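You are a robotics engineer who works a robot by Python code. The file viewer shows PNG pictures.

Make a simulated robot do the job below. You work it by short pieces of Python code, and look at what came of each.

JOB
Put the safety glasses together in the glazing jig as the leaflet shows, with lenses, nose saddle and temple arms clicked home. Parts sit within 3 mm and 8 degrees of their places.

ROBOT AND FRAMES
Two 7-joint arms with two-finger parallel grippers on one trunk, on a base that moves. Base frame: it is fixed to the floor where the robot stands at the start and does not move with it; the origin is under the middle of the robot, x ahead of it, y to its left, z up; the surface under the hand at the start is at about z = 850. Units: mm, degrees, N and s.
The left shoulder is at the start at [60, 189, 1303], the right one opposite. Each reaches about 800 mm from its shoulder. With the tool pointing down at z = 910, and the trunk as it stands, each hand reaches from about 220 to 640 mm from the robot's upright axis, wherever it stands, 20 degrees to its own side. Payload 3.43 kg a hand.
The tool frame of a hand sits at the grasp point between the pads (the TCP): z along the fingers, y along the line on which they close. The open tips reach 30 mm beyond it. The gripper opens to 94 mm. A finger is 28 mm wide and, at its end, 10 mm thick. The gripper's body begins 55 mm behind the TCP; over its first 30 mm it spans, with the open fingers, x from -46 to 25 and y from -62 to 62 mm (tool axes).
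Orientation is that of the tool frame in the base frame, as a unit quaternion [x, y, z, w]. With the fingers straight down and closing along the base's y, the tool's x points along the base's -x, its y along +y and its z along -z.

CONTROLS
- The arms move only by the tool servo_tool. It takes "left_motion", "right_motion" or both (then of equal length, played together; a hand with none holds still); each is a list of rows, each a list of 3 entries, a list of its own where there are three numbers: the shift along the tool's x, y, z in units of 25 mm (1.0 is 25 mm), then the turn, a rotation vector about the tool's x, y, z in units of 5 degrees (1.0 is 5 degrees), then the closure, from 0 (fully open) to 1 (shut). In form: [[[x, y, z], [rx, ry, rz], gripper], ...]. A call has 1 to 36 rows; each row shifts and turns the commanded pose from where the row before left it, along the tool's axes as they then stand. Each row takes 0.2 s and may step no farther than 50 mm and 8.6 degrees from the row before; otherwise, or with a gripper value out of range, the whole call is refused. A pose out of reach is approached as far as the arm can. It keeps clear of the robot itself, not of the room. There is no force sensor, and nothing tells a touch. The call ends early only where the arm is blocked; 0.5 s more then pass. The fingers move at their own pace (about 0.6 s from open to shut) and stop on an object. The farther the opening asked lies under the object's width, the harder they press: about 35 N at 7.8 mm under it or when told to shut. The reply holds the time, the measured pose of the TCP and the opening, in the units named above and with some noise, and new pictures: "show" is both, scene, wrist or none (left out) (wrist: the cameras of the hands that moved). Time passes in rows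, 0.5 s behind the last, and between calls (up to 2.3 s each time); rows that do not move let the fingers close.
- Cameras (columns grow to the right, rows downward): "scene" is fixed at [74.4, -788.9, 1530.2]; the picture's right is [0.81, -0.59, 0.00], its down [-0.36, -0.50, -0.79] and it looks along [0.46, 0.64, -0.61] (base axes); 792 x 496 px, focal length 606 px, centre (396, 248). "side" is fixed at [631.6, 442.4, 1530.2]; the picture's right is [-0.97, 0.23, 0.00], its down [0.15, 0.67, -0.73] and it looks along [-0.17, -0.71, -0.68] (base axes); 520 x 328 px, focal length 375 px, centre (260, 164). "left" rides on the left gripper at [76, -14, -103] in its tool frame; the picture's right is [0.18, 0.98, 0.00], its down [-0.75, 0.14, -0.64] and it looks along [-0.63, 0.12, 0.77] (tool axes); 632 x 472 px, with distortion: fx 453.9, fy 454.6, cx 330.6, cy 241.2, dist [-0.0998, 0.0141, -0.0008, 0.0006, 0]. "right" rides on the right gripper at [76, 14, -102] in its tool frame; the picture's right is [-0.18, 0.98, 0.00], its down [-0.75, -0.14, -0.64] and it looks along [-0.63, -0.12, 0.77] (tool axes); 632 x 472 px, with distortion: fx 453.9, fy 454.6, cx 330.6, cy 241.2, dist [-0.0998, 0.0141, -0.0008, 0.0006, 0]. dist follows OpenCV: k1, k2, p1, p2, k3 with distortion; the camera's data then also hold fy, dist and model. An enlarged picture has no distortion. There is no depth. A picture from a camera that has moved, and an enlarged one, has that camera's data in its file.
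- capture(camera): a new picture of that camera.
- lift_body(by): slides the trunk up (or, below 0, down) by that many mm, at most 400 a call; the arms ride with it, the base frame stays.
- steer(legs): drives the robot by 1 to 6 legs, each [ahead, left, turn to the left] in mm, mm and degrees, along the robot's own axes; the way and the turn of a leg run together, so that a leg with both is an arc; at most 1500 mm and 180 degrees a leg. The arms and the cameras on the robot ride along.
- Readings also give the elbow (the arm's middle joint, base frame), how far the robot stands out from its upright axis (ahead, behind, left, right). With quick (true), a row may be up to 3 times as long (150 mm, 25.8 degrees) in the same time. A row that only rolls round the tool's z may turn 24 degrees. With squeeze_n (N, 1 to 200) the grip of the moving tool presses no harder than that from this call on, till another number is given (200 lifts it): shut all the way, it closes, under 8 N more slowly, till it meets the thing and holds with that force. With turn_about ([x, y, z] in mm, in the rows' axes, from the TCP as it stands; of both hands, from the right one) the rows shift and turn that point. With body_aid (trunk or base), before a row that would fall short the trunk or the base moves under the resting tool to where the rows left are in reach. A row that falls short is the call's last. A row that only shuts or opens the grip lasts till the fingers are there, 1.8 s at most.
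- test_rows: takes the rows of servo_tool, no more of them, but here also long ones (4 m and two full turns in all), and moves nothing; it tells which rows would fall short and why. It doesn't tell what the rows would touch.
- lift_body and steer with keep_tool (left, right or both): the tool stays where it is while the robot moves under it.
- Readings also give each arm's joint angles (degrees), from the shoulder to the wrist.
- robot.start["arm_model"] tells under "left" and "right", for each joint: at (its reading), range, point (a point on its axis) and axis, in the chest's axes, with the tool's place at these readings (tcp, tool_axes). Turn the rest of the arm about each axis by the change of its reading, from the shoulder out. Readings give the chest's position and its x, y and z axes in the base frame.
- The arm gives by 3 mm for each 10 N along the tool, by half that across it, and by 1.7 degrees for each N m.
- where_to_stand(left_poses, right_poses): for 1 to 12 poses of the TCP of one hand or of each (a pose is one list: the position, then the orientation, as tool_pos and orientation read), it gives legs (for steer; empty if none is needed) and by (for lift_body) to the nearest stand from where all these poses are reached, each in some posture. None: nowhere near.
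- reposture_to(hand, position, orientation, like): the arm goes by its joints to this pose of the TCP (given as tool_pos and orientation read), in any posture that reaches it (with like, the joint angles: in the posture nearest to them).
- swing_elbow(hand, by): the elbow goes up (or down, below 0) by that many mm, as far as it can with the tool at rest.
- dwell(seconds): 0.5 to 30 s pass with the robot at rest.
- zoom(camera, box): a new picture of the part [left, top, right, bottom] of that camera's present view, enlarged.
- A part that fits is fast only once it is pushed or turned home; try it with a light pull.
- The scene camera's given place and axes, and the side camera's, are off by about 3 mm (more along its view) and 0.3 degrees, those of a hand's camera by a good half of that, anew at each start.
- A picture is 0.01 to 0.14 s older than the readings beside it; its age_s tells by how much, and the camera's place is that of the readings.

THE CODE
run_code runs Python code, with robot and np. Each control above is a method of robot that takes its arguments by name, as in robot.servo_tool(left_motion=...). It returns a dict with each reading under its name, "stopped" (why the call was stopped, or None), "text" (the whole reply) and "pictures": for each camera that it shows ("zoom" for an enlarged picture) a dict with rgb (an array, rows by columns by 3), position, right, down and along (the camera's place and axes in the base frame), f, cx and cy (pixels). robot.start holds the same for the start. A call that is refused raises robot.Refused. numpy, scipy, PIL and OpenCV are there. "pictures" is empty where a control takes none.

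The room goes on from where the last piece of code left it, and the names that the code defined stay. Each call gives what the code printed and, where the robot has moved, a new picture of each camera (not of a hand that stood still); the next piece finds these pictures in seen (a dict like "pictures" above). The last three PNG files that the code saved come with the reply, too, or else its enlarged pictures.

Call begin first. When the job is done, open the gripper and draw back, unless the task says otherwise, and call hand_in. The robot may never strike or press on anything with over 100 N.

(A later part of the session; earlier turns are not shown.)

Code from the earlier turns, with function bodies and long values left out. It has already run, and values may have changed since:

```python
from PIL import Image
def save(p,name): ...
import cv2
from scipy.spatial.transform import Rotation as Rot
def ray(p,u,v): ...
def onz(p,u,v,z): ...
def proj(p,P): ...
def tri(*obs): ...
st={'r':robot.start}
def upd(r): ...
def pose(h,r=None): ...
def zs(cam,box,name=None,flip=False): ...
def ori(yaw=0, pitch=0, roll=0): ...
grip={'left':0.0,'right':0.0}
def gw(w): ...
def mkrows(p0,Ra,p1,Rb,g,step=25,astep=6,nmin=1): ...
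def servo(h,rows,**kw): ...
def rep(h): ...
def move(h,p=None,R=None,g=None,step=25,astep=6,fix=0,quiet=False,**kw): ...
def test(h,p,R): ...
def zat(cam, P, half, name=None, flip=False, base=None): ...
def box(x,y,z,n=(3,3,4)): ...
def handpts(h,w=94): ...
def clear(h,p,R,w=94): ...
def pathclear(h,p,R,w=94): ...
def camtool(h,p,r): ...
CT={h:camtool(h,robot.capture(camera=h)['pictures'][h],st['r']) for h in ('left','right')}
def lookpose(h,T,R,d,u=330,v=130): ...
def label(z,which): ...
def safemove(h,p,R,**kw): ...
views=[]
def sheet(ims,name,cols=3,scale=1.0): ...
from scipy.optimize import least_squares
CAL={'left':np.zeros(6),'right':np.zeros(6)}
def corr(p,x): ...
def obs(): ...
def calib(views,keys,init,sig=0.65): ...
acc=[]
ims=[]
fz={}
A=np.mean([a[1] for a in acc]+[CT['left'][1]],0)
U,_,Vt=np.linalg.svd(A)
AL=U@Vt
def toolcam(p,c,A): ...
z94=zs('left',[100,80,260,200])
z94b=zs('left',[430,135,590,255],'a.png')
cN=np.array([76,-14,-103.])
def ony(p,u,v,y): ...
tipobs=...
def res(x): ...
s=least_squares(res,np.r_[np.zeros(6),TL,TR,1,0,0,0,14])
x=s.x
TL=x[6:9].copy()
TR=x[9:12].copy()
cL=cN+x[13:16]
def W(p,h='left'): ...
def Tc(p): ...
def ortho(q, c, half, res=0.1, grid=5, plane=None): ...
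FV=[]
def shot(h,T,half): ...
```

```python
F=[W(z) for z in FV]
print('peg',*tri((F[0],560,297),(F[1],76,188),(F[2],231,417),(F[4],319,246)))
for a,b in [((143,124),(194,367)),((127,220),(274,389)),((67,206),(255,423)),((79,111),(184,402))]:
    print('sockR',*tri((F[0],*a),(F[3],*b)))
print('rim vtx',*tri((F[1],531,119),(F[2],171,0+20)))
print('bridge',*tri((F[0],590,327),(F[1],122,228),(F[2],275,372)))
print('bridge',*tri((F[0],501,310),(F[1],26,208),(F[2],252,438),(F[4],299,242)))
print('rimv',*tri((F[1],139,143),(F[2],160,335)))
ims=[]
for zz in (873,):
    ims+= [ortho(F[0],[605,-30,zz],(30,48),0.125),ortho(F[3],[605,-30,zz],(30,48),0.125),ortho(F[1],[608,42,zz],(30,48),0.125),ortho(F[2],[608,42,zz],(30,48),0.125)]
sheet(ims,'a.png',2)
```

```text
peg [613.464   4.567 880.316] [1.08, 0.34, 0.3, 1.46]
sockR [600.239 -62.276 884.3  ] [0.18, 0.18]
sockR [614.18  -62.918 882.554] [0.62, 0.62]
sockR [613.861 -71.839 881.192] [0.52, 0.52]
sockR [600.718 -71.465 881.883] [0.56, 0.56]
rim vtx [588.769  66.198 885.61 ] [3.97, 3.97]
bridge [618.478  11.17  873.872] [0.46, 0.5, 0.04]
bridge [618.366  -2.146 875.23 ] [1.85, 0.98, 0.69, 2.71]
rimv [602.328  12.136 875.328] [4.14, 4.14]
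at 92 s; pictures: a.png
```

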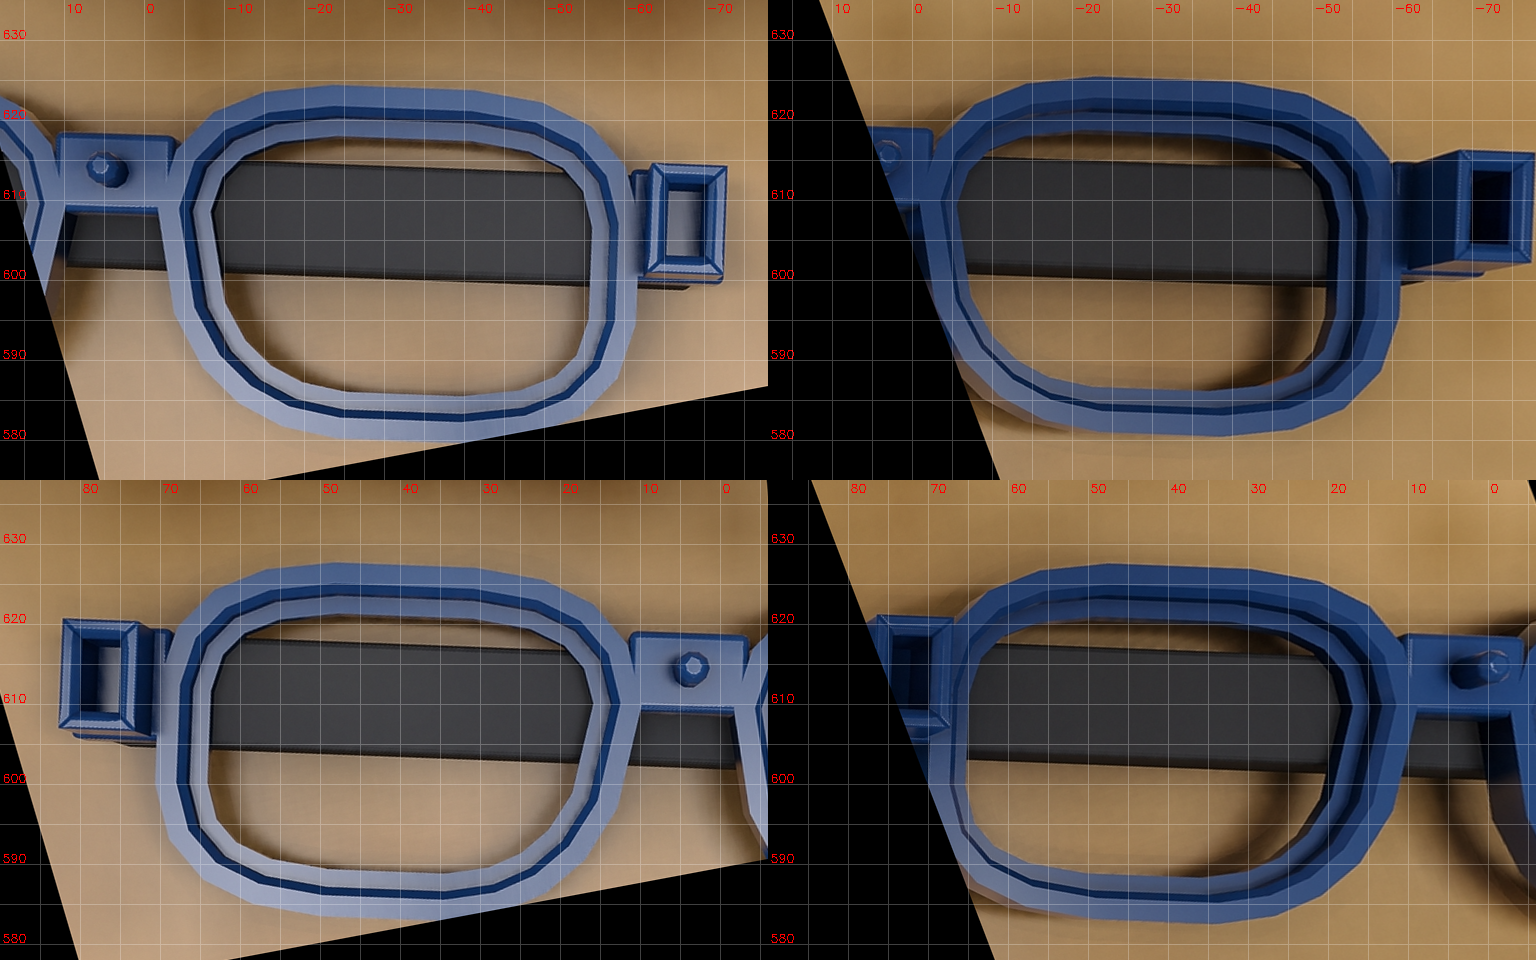

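```python
est={h:list(pose(h)) for h in ('left','right')}
def fuse(h,p,R,k=0.35):
    pm,Rm=pose(h);e=pm-p;er=(R.inv()*Rm).as_rotvec()
    if np.linalg.norm(e)>3.5 or np.linalg.norm(er)>0.025:
        print('  deviation',h,np.round(e,1),np.round(np.degrees(er),2));k=1
    est[h]=[p+k*e,R*Rot.from_rotvec(k*er)]
def move(h,p=None,R=None,g=None,step=25,astep=6,quiet=False,settle=True,k=0.35,nmin=1,**kw):
    p0,Ra=est[h]
    if g is not None: grip[h]=g
    p=p0 if p is None else np.array(p,float); R=Ra if R is None else R
    rows=mkrows(p0,Ra,p,R,grip[h],step,astep,nmin)
    if settle: rows+=[[[0,0,0],[0,0,0],grip[h]]]
    r=servo(h,rows,**kw)
    extra=[l for l in r['text'].split('\n') if l.split(':')[0] not in r]
    if extra: print(extra)
    fuse(h,p,R,k)
    if not quiet: rep(h)
    return r
JV=[]
for (T,y,pi,d,v) in [([482,-22,878],0,18,190,90),([482,-22,878],0,-20,200,160),([482,-22,878],-80,0,190,150),([476,-175,878],-80,0,190,150),([476,-175,878],0,-20,200,160),([476,-175,878],0,18,190,90)]:
    R=ori(y,pi);p=lookpose('left',T,R,d,330,v);print(clear('left',p,R))
    safemove('left',p,R)
    JV.append(shot('left',T,62))
sheet([z['rgb'] for z in JV],'a.png',2)
```

```text
{'temple': 123.8, 'leaf': 158.6, 'zmin': 912.9}
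left [513.4 -20.2 947.2] ypr [-0.04 18.06 -0.24] w 93.6 t 93.9
{'temple': 246.9, 'leaf': 185.3, 'zmin': 904.2}
STOPPED stopped in row 7 (left hand): the arm was blocked (arm near the robot's body); the commanded pose is now the measured one
  deviation left [18.   2.3  1.4] [0.02 8.98 0.11]
left [456.1 -23.  938.6] ypr [ -0.12 -11.02   0.01] w 93.6 t 95.7
{'temple': 170.8, 'leaf': 205.7, 'zmin': 912.0}
left [479.7 -11.  942.8] ypr [-79.86   0.09  -0.07] w 93.6 t 99.1
{'temple': 164.4, 'leaf': 83.4, 'zmin': 912.0}
left [ 471.6 -164.3  940.7] ypr [-79.7    0.18  -0.15] w 93.6 t 101.1
{'temple': 249.5, 'leaf': 118.4, 'zmin': 904.2}
  deviation left [17.3  6.9  2.4] [ 5.56  7.05 33.54]
left [ 449.4 -171.4  939.6] ypr [-34.57 -11.53   3.96] w 93.6 t 103.1
{'temple': 122.4, 'leaf': 56.5, 'zmin': 912.9}
left [ 507.8 -173.1  945.8] ypr [-0.08 18.06 -0.48] w 93.6 t 105.4
at 105 s; pictures: scene, left, side, a.png
```

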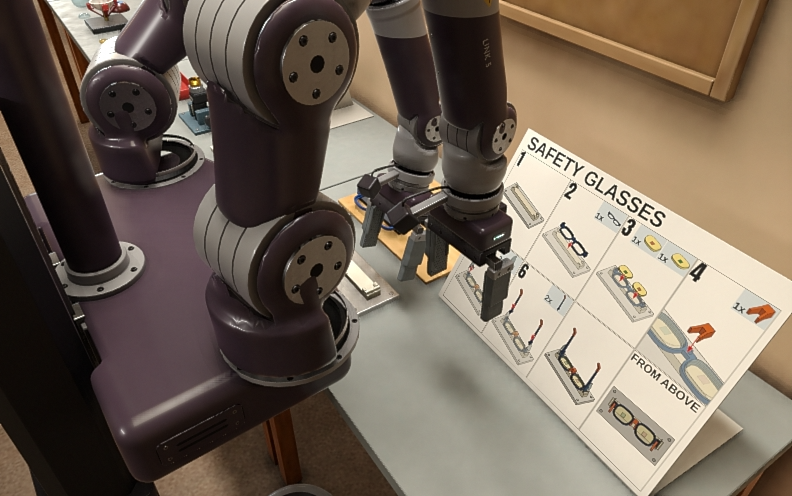

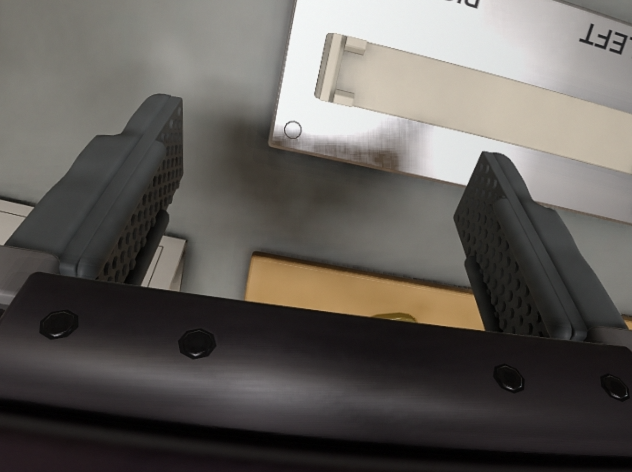

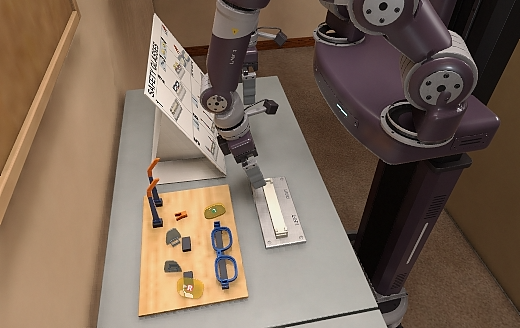

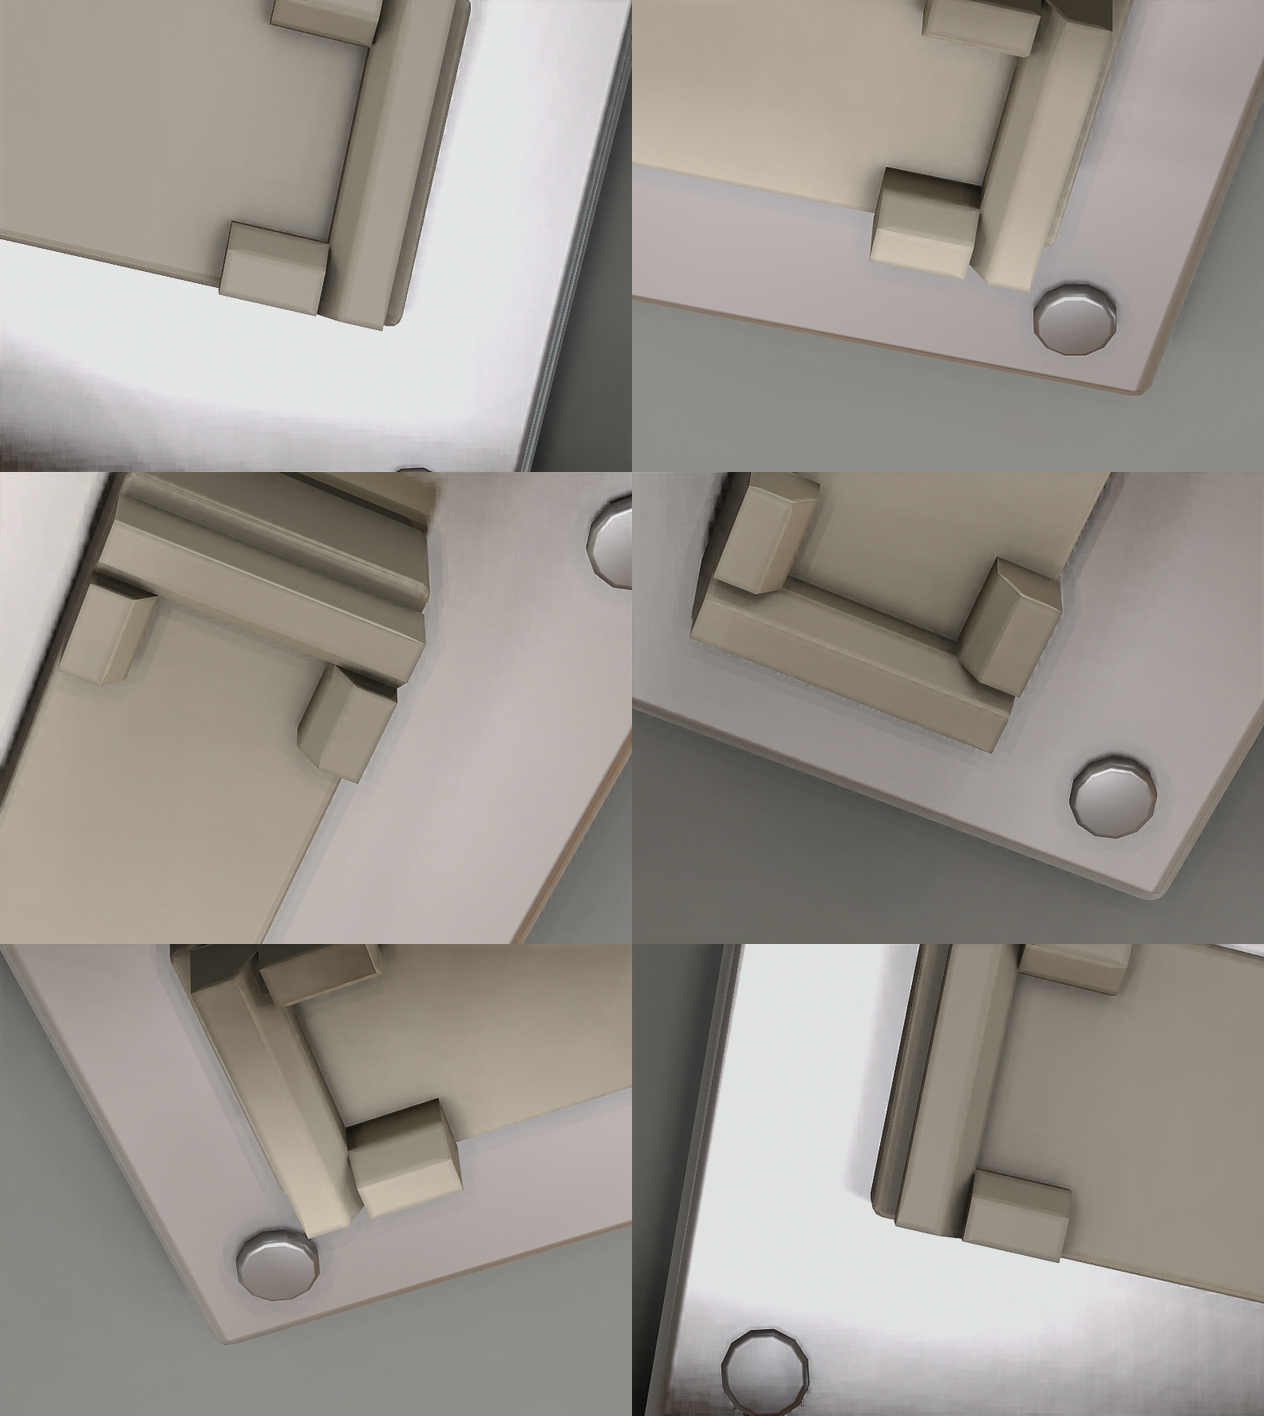

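```python
J=[W(z) for z in JV]
print('L floor',*tri((J[0],232,221),(J[1],254,167)))
print('L blocktop',*tri((J[0],219,293),(J[1],238,260),(J[2],358,311)))
print('L walltop',*tri((J[0],382,330),(J[1],399,289),(J[2],425,170)))
print('R floor',*tri((J[3],365,85),(J[4],439,155),(J[5],440,246)))
print('R blocktop',*tri((J[3],430,139),(J[4],463,244),(J[5],427,318)))
print('R walltop',*tri((J[3],359,281),(J[4],309,294),(J[5],263,281)))
print('rivet',*tri((J[3],482,328),(J[4],277,322),(J[5],133,430)))
sheet([ortho(J[0],[480,-22,872],20,0.08),ortho(J[5],[474,-172,872],20,0.08),ortho(J[1],[480,-22,872],20,0.08),ortho(J[3],[474,-172,872],20,0.08)],'a.png',2)
```

```text
L floor [482.148 -28.039 870.237] [0.52, 0.52]
L blocktop [487.712 -28.243 875.592] [0.62, 0.57, 0.28]
L walltop [488.197 -14.634 875.259] [0.7, 0.68, 0.24]
R floor [ 475.549 -164.097  873.081] [0.5, 0.4, 0.75]
R blocktop [ 480.991 -164.454  877.843] [0.54, 0.5, 0.9]
R walltop [ 480.475 -177.839  878.1  ] [0.55, 0.6, 1.01]
rivet [ 496.151 -186.483  861.92 ] [0.53, 0.48, 0.95]
at 105 s; pictures: a.png
```

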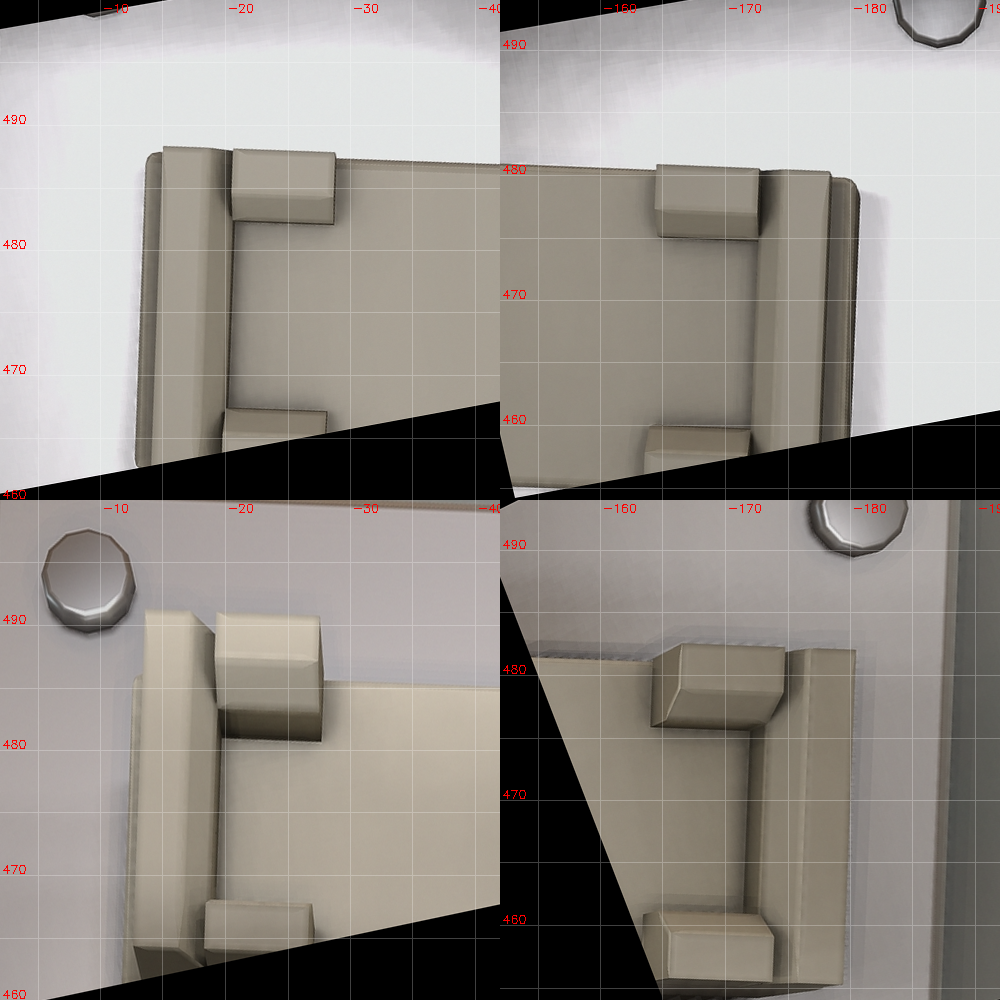

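```python
for uv in [(534,222),(594,233),(568,322),(511,309)]: print(onz(F[1],*uv,882.5))
_move=move
def reach(h,p,R):
    p0,Ra=est[h];rows=mkrows(p0,Ra,p,R,grip[h],45,8)
    t=robot.test_rows(**{h+'_motion':rows})['text']
    return 'every row is in reach' in t,t
def go(h,p,R=None,**kw):
    R=est[h][1] if R is None else R
    ok,t=reach(h,p,R);assert ok,t
    c=pathclear(h,p,R,94*(1-grip[h]))
    if kw.pop('chk',True): assert c['temple']>12 and c['leaf']>12,c
    return _move(h,p,R,**kw)
Rg=ori(-92.5)
go('left',[540,-60,990],ori(-45))
go('left',[605.3,41,925],Rg,g=gw(55))
def view(h='left',name=None,box=None):
    return zs(h,box or [330-158,0,330+158,236],name)
def draw(z,pts,col=(255,0,0),q=None,r=3,line=False):
    im=z['rgb'].copy() if isinstance(z,dict) else z
    uv=proj(q,pts)
    if line: cv2.polylines(im,[np.round(uv*16).astype(np.int32)],True,col,1,cv2.LINE_AA,4)
    else:
        for u,v in uv: cv2.circle(im,(int(round(u*16)),int(round(v*16))),r*16,col,1,cv2.LINE_AA,4)
    return im
z=view();p,R=est['left']
foot=lambda w,zt:[p+R.apply([x_,s*y_,0])+[0,0,zt-p[2]] for s in (1,) for x_,y_ in []]
def feet(im,q,p,R,w,zt,col=(255,0,0)):
    for s in (1,-1):
        P=np.array([p+R.apply([x_,s*y_,30]) for x_,y_ in [(14,w/2),(-14,w/2),(-14,w/2+10),(14,w/2+10)]]);P[:,2]=zt
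        im=draw(im,P,col,q,line=True)
    return im
Image.fromarray(feet(z['rgb'].copy(),W(z),p,R,55,873)).save('a.png')
```

```text
[606.309  70.879 882.5  ]
[606.233  80.08  882.5  ]
[619.477  79.675 882.5  ]
[619.111  70.599 882.5  ]
left [540.8 -58.3 988.2] ypr [-45.03   0.02  -0.26] w 93.6 t 107.8
left [603.9  40.6 924.7] ypr [-92.43   0.16  -0.  ] w 54.4 t 110.0
at 110 s; pictures: scene, left, side, a.png
```

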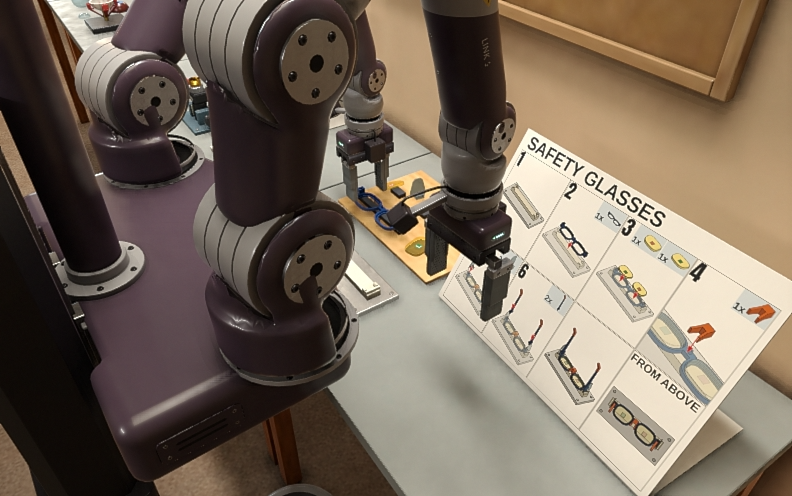

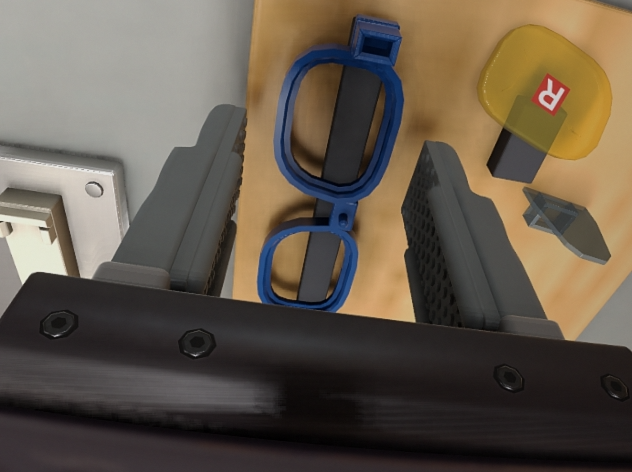

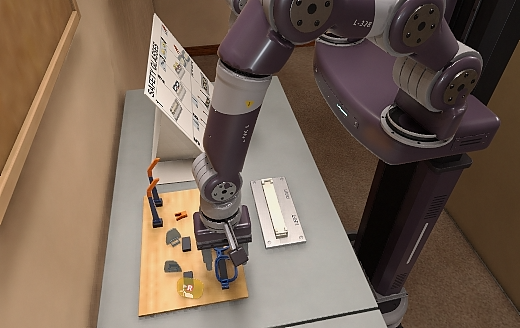

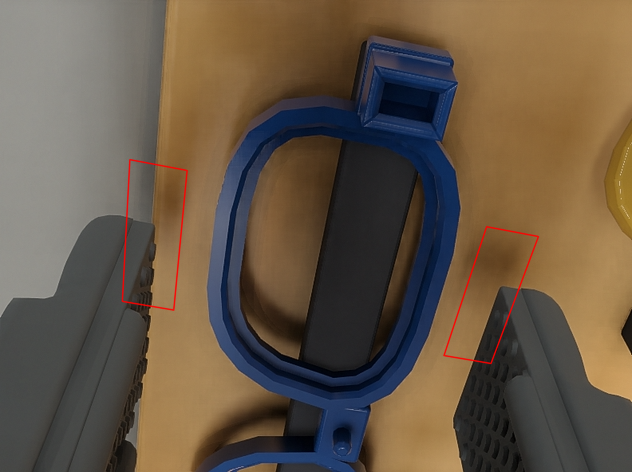

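```python
go('left',[605.6,41,894],Rg,step=10)
za=view(name='a.png')
def setgrip(h,w,n=None,rows=3):
    grip[h]=gw(w);kw={} if n is None else {'squeeze_n':n}
    r=servo(h,[[[0,0,0],[0,0,0],grip[h]]]*rows,**kw);fuse(h,*est[h],0.2);rep(h);return r
setgrip('left',0,20,6)
zb=view(name='b.png')
```

```text
left [604.4  41.6 893.6] ypr [-92.27  -0.24   0.25] w 54.4 t 111.1
left [604.4  41.6 894. ] ypr [-92.27  -0.24   0.09] w 42.9 t 113.1
at 113 s; pictures: scene, left, side, a.png, b.png
```

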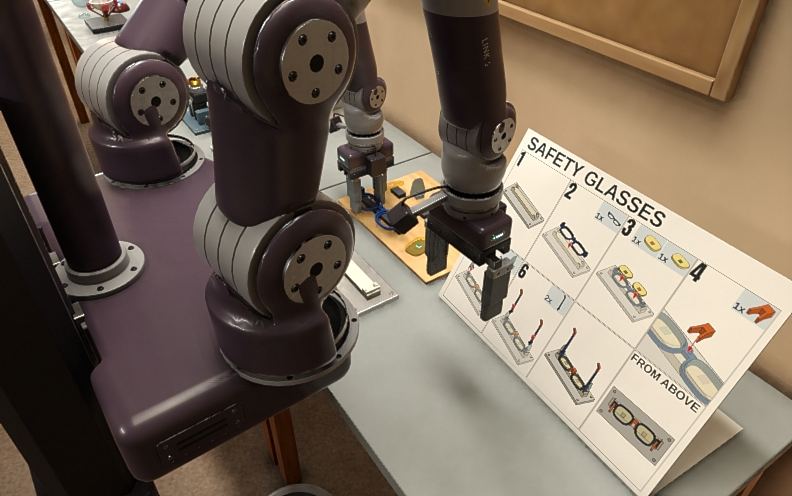

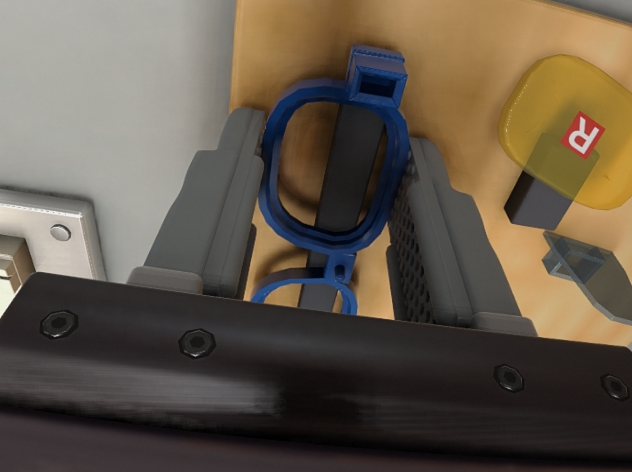

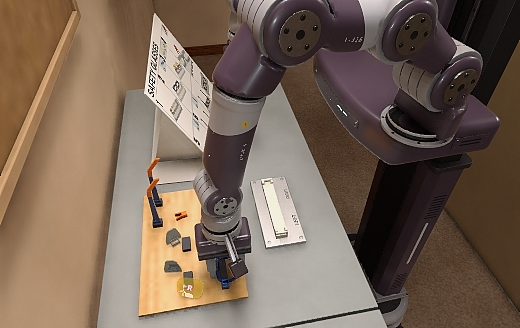

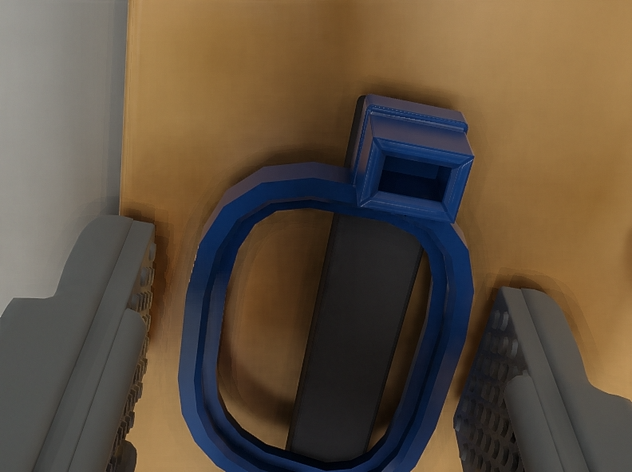

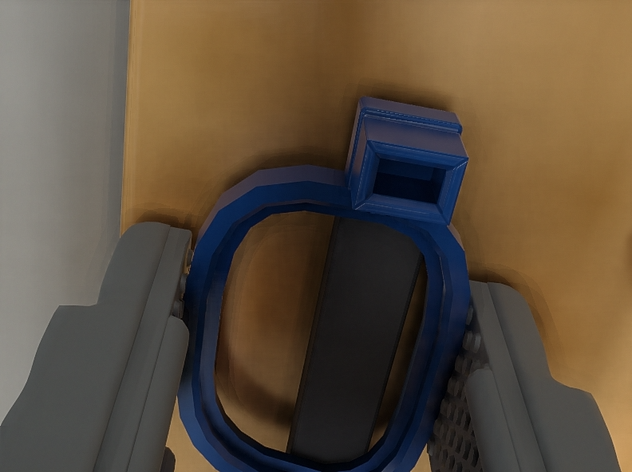

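```python
go('left',[605.6,41,935],Rg,step=10)
z=zs('left',[310-158,30,310+158,266+50],'a.png');q=Tc(z)
qb=Tc(zb)
c=np.array([onz(qb,*uv,11.5) for uv in [(365,142),(467,158),(449,226),(353,209)]]);print(c,c.mean(0))
Zh=z
```

```text
left [605.2  41.7 935.9] ypr [-92.27  -0.16   0.17] w 42.9 t 114.5
[[38.511 -0.984 11.5  ]
 [39.01  12.269 11.5  ]
 [29.79  12.595 11.5  ]
 [29.661 -0.599 11.5  ]] [34.243  5.82  11.5  ]
at 114 s; pictures: scene, left, side, a.png
```

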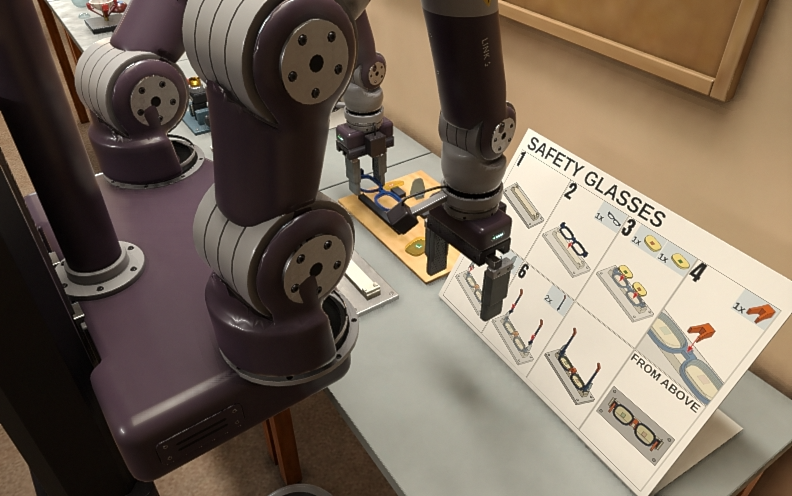

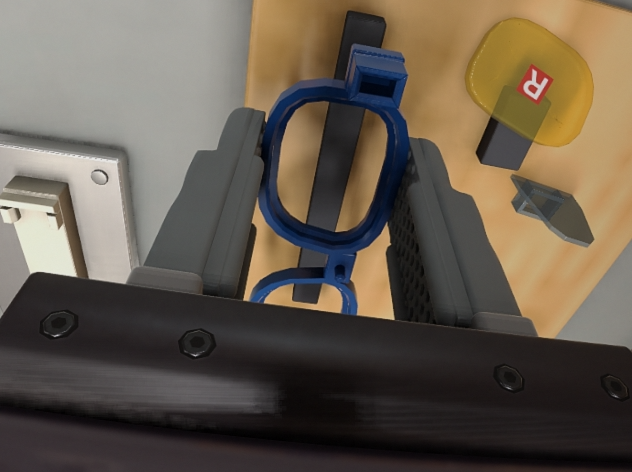

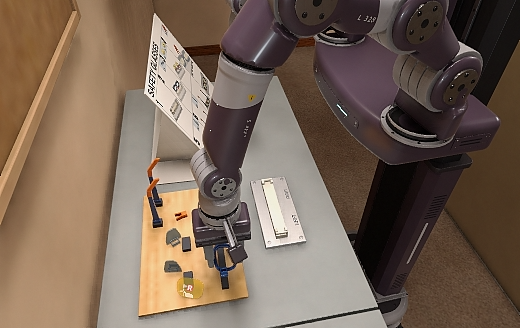

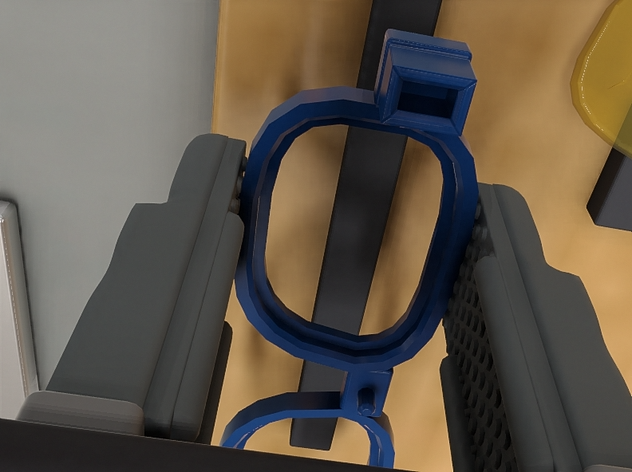

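```python
peg=onz(q,367,408,13.7);sk=c.mean(0);print(peg,sk)
v=sk-peg;print('yaw in tool',np.degrees(np.arctan2(v[1]+3.5,v[0])),np.linalg.norm(v[:2]))
est['right']=list(pose('right'))
T=[468,-165,875];R=ori(80,-20);p=lookpose('right',T,R,260,330,130);print(p,clear('right',p,R),reach('right',p,R))
go('right',p,R)
Rj=ori(-92.75)
pj=np.array([474.6,-25.0,0])-Rj.apply([sk[0],sk[1],0]);pj[2]=925;print(pj)
go('left',[pj[0],pj[1],935],Rj)
go('left',[pj[0],pj[1],912],Rj,step=10)
za=zs('left',[370-79,30,370+79,148],'a.png')
zb=shot('right',T,80);Image.fromarray(zb['rgb']).save('b.png')
```

```text
[-35.321  10.602  13.7  ] [34.243  5.82  11.5  ]
yaw in tool -1.0559230622577036 69.72855429318423
[ 447.906 -242.13   986.059] {'temple': 200.6, 'leaf': 92.2, 'zmin': 953.1} (True, 'every row is in reach')
right [ 447.  -240.3  986.1] ypr [ 80.01 -20.1    0.12] w 94.0 t 118.5
[467.144 -58.924 925.   ]
left [467.2 -59.6 936.8] ypr [-92.84  -0.25  -0.08] w 42.9 t 121.3
left [467.2 -59.  913.3] ypr [-92.75   0.08   0.08] w 42.9 t 122.2
at 122 s; pictures: scene, right, left, side, a.png, b.png
```

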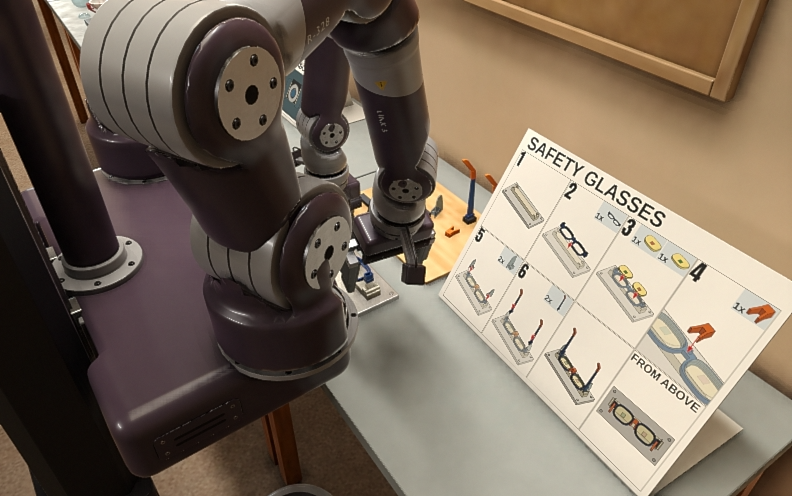

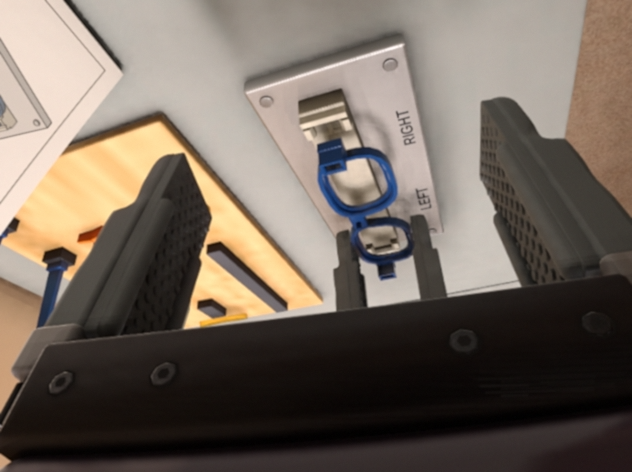

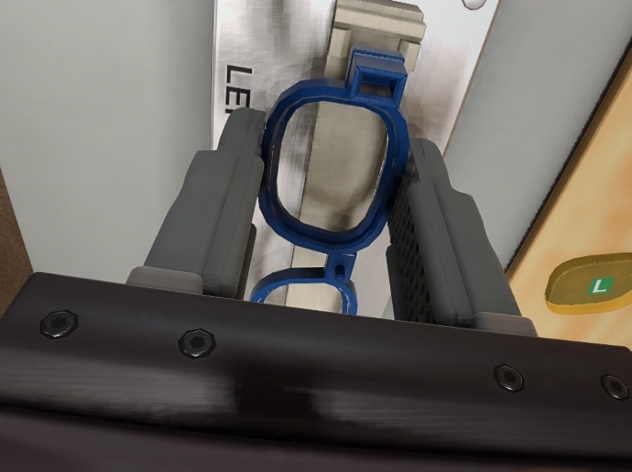

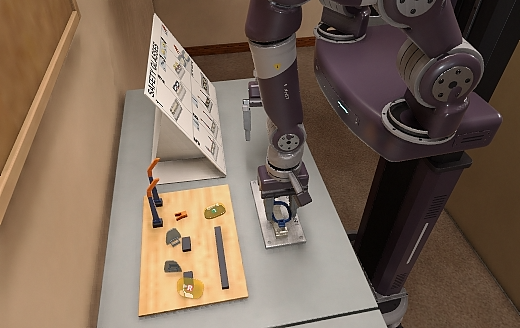

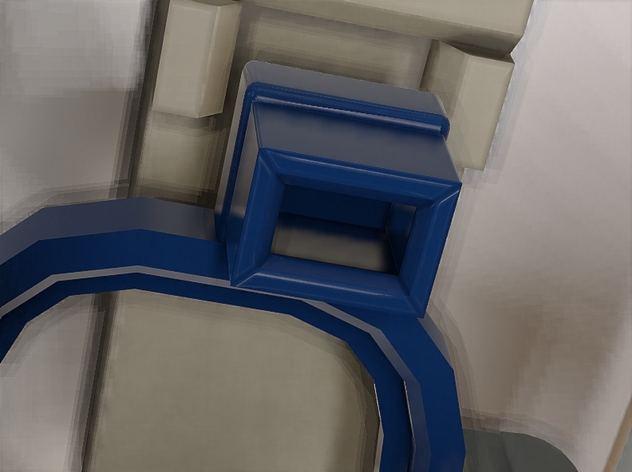

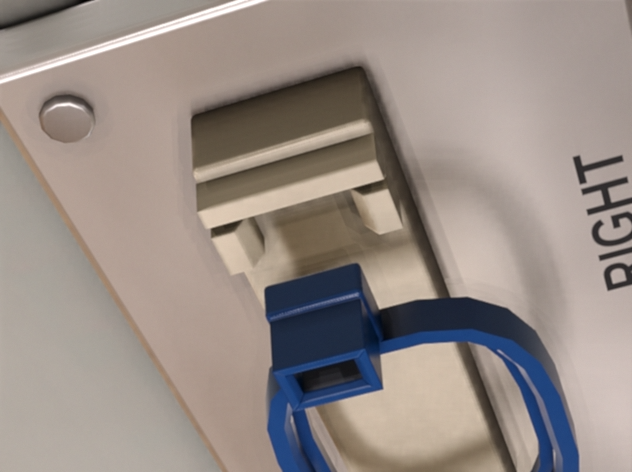

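```python
qr=W(zb,'right')
print('blocks',onz(qr,230,276,877),onz(qr,402,228,877),'wall',onz(qr,196,208,877),onz(qr,379,163,877))
print('end bottom',onz(qr,265,287,884),onz(qr,359,264,884))
print('sock',np.array([onz(qr,*uv,900.5) for uv in [(273,374),(367,349),(384,388),(293,410)]]))
ql=W(za)
print('L blocks',onz(ql,151,111,877),onz(ql,486,170,877),onz(ql,515,62,877))
print('L end bottom',onz(ql,246,60,884),onz(ql,439,93,884))
print('L sock',np.array([onz(ql,*uv,900.5) for uv in [(258,149),(462,183),(426,317),(232,286)]]))
```

```text
blocks [ 481.431 -165.058  877.   ] [ 455.461 -164.199  877.   ] wall [ 480.607 -179.444  877.   ] [ 454.651 -177.188  877.   ]
end bottom [ 475.176 -168.092  884.   ] [ 461.515 -167.078  884.   ]
sock [[ 474.625 -168.85   900.5  ]
 [ 461.285 -168.452  900.5  ]
 [ 461.716 -159.726  900.5  ]
 [ 474.866 -160.463  900.5  ]]
L blocks [461.592 -26.971 877.   ] [488.009 -27.774 877.   ] [488.1   -19.683 877.   ]
L end bottom [467.528 -20.377 884.   ] [481.636 -20.684 884.   ]
L sock [[467.782 -21.015 900.5  ]
 [481.24  -21.319 900.5  ]
 [481.067 -30.505 900.5  ]
 [467.625 -30.179 900.5  ]]
at 122 s; pictures: none, as the robot has not moved
```

```python
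ims=[]
pj=np.array([467.4,-58.6,0])
for zt in (904,901):
    move('left',[pj[0],pj[1],zt],Rj,step=4)
    ims+=[zs('left',[370-79,20,370+79,138])['rgb'],shot('right',[468,-165,878],60)['rgb']]
sheet(ims,'a.png',2)
```

```text
left [468.3 -59.2 902.4] ypr [-92.75   0.08   0.08] w 42.9 t 123.1
left [467.6 -58.9 900.9] ypr [-92.75   0.08   0.08] w 42.9 t 123.7
at 124 s; pictures: scene, left, side, a.png
```

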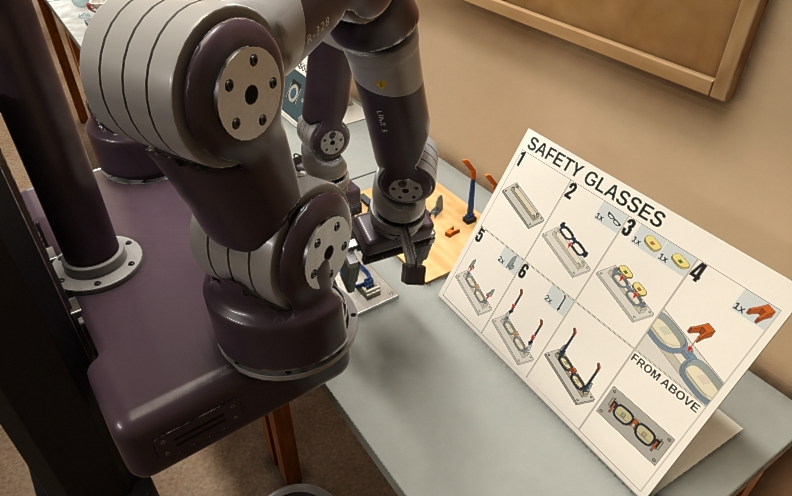

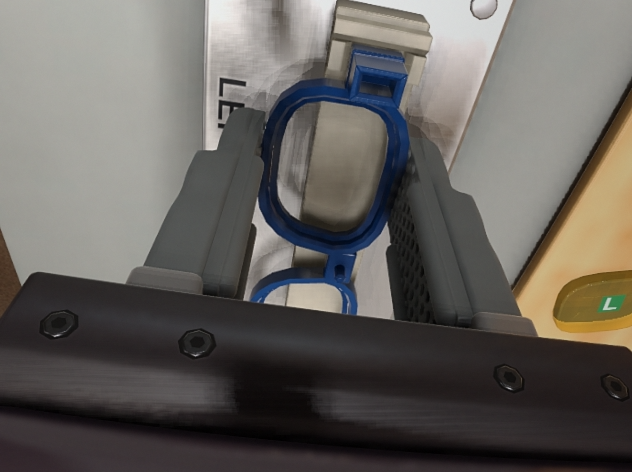

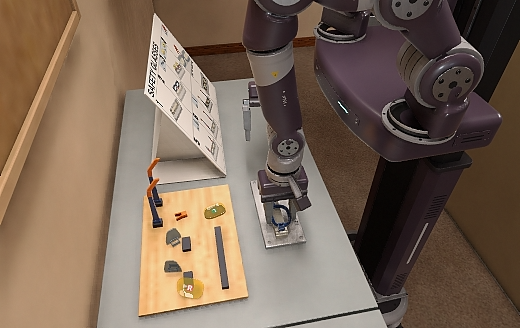

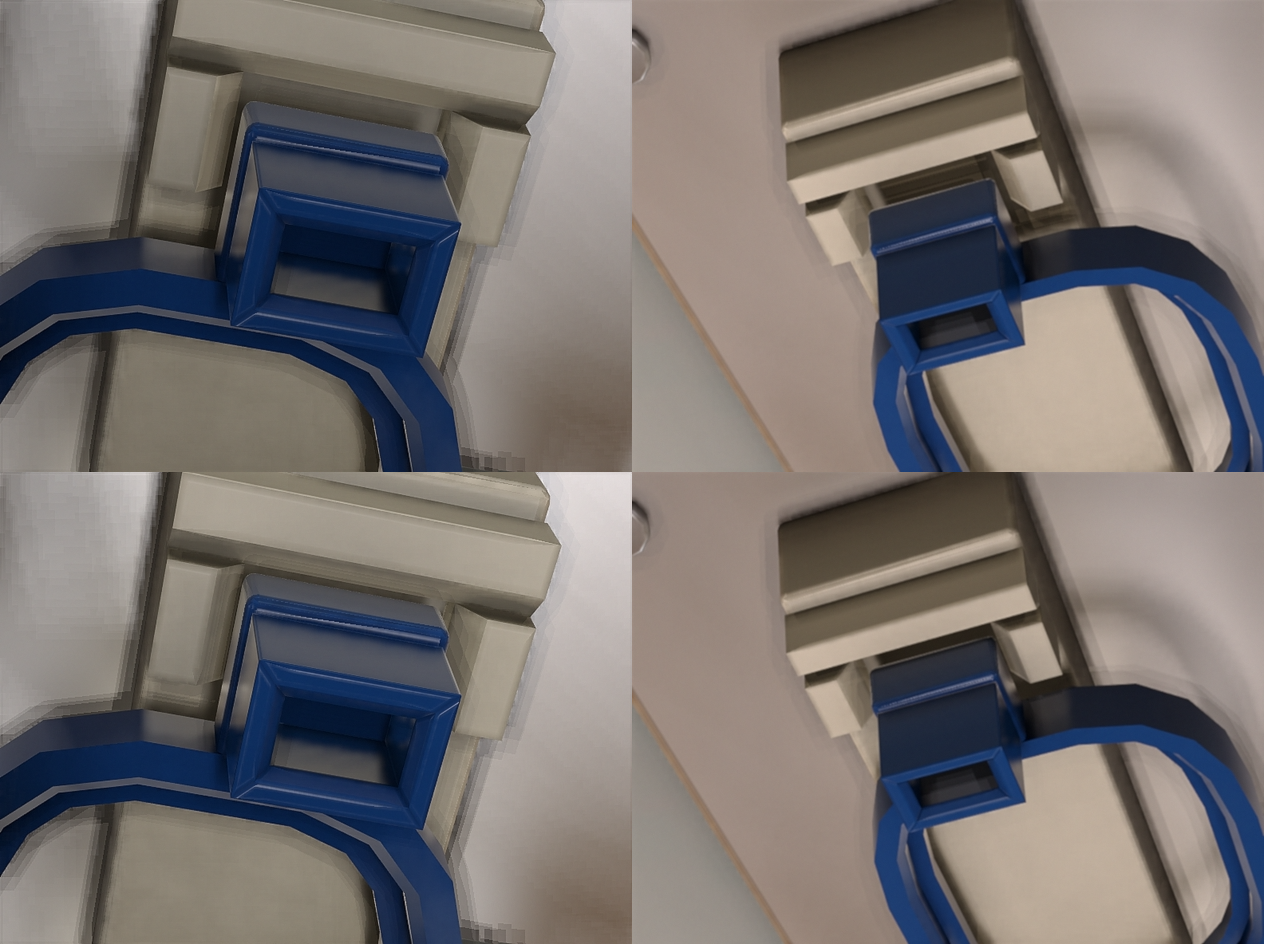

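```python
def shift(a,b,roi):
    x0,y0,x1,y1=roi
    g=lambda i:cv2.GaussianBlur(cv2.cvtColor(i,cv2.COLOR_RGB2GRAY).astype(np.float32),(0,0),1.0)
    A_=g(a);B_=g(b);t=A_[y0:y1,x0:x1]
    m=cv2.matchTemplate(B_,t,cv2.TM_CCOEFF_NORMED);_,mx,_,(u,v)=cv2.minMaxLoc(m)
    du=dv=0
    if 0<u<m.shape[1]-1 and 0<v<m.shape[0]-1:
        du=(m[v,u-1]-m[v,u+1])/(2*(m[v,u-1]-2*m[v,u]+m[v,u+1]));dv=(m[v-1,u]-m[v+1,u])/(2*(m[v-1,u]-2*m[v,u]+m[v+1,u]))
    return np.round([u+du-x0,v+dv-y0,mx],2)
refL,refR=ims[2],ims[3];ims=[]
for zt in (899.5,898,896.5,895.2):
    move('left',[pj[0],pj[1],zt],Rj,step=4,k=0.1)
    a,b=zs('left',[370-79,20,370+79,138])['rgb'],shot('right',[468,-165,878],60)['rgb']
    print('  jig in left cam',shift(refL,a,(440,40,580,160)),'frame in left cam',shift(refL,a,(230,170,470,340)),'right end in right cam',shift(refR,b,(240,260,400,370)))
ims=[a,b]
sheet(ims,'a.png',2)
```

```text
left [467.3 -59.  900.4] ypr [-92.75  -0.08   0.08] w 42.9 t 124.2
  jig in left cam [10.63  2.69  0.99] frame in left cam [0.18 0.02 0.99] right end in right cam [ 2.13 -2.98  1.  ]
left [467.5 -59.1 898.3] ypr [-92.92   0.09   0.24] w 42.9 t 124.9
  jig in left cam [6.7  3.11 0.99] frame in left cam [0.36 0.14 0.99] right end in right cam [ -4.76 -21.82   0.99]
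left [466.9 -59.2 897.6] ypr [-92.92  -0.07   0.25] w 42.9 t 125.3
  jig in left cam [10.66  6.13  0.98] frame in left cam [0.35 0.07 0.98] right end in right cam [ -3.82 -28.98   0.99]
left [467.  -59.3 897.1] ypr [-92.75  -0.08  -0.08] w 42.9 t 125.8
  jig in left cam [13.27  7.2   0.98] frame in left cam [ 0.43 -0.9   0.97] right end in right cam [ -4.95 -30.15   0.99]
at 126 s; pictures: scene, left, side, a.png
```

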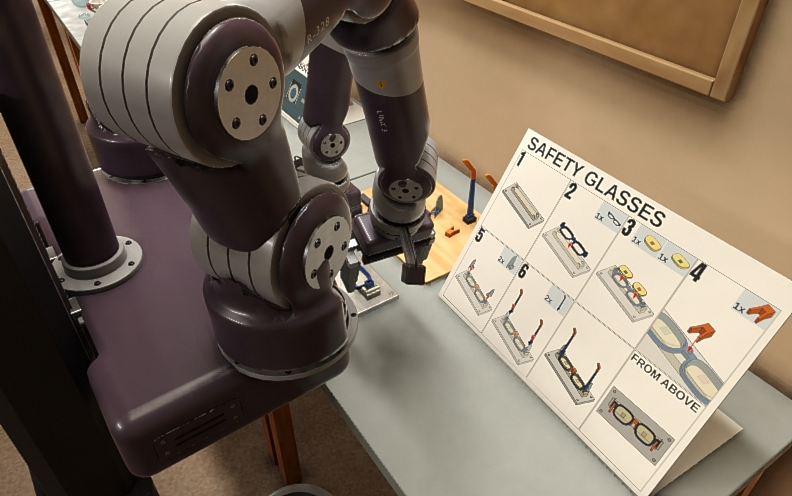

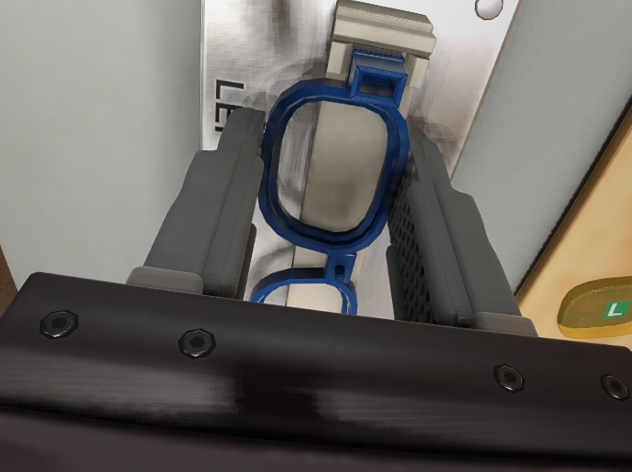

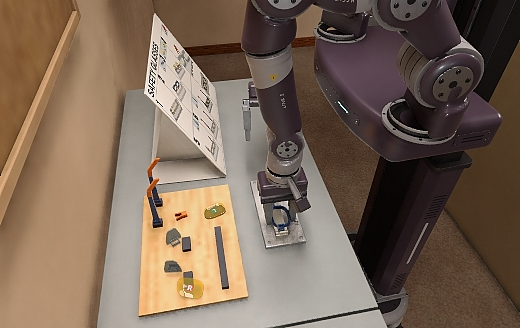

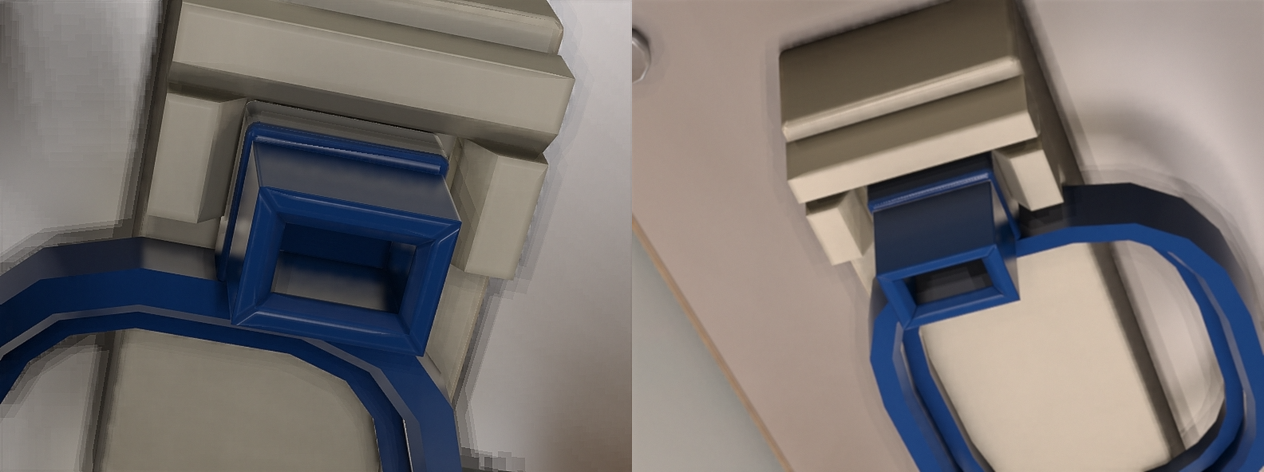

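```python
setgrip('left',54,None,4)
move('left',[pj[0],pj[1],940],Rj,step=10)
# right hand back out of the way
go('right',[430,-340,1010],ori(60,-10))
GV=[]
for (T,y,pi,d,v,hf) in [([468,-55,876],-92.75,-5,200,150,110),([468,-130,876],-92.75,-5,200,150,110),([466,-135,876],-10,18,200,100,110),([470,-57,876],-10,18,200,100,110)]:
    R=ori(y,pi);p=lookpose('left',T,R,d,330,v)
    go('left',p,R)
    GV.append(shot('left',T,hf))
sheet([z['rgb'] for z in GV],'a.png',2)
```

```text
left [467.4 -58.2 894.9] ypr [-92.75  -0.08  -0.08] w 54.2 t 127.0
left [467.4 -58.3 939.3] ypr [-92.75  -0.16   0.  ] w 54.2 t 128.4
right [ 430.7 -342.6 1008.4] ypr [ 60.22 -10.29   0.13] w 94.0 t 129.9
left [468.2 -32.9 945. ] ypr [-92.91  -5.04  -0.36] w 54.2 t 131.0
left [ 467.6 -106.2  945.8] ypr [-92.91  -5.03  -0.2 ] w 54.2 t 132.2
Traceback (most recent call last):
  File "code29", line 9, in <module>
    go('left',p,R)
    ~~^^^^^^^^^^^^
  File "code22", line 10, in go
    ok,t=reach(h,p,R);assert ok,t
                             ^^
AssertionError: left hand would fall short: row 6, 7, 8, 9, 10, 11 (row 6: joint 5 at its end (1 is at the shoulder); short by 5.0 mm and 8.0 degrees; another posture of the arm reaches the last pose; with body_aid the robot looks for a place from which the rows are in reach)
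at 132 s; pictures: scene, right, left, side, 296_zoom.png, 300_zoom.png
```

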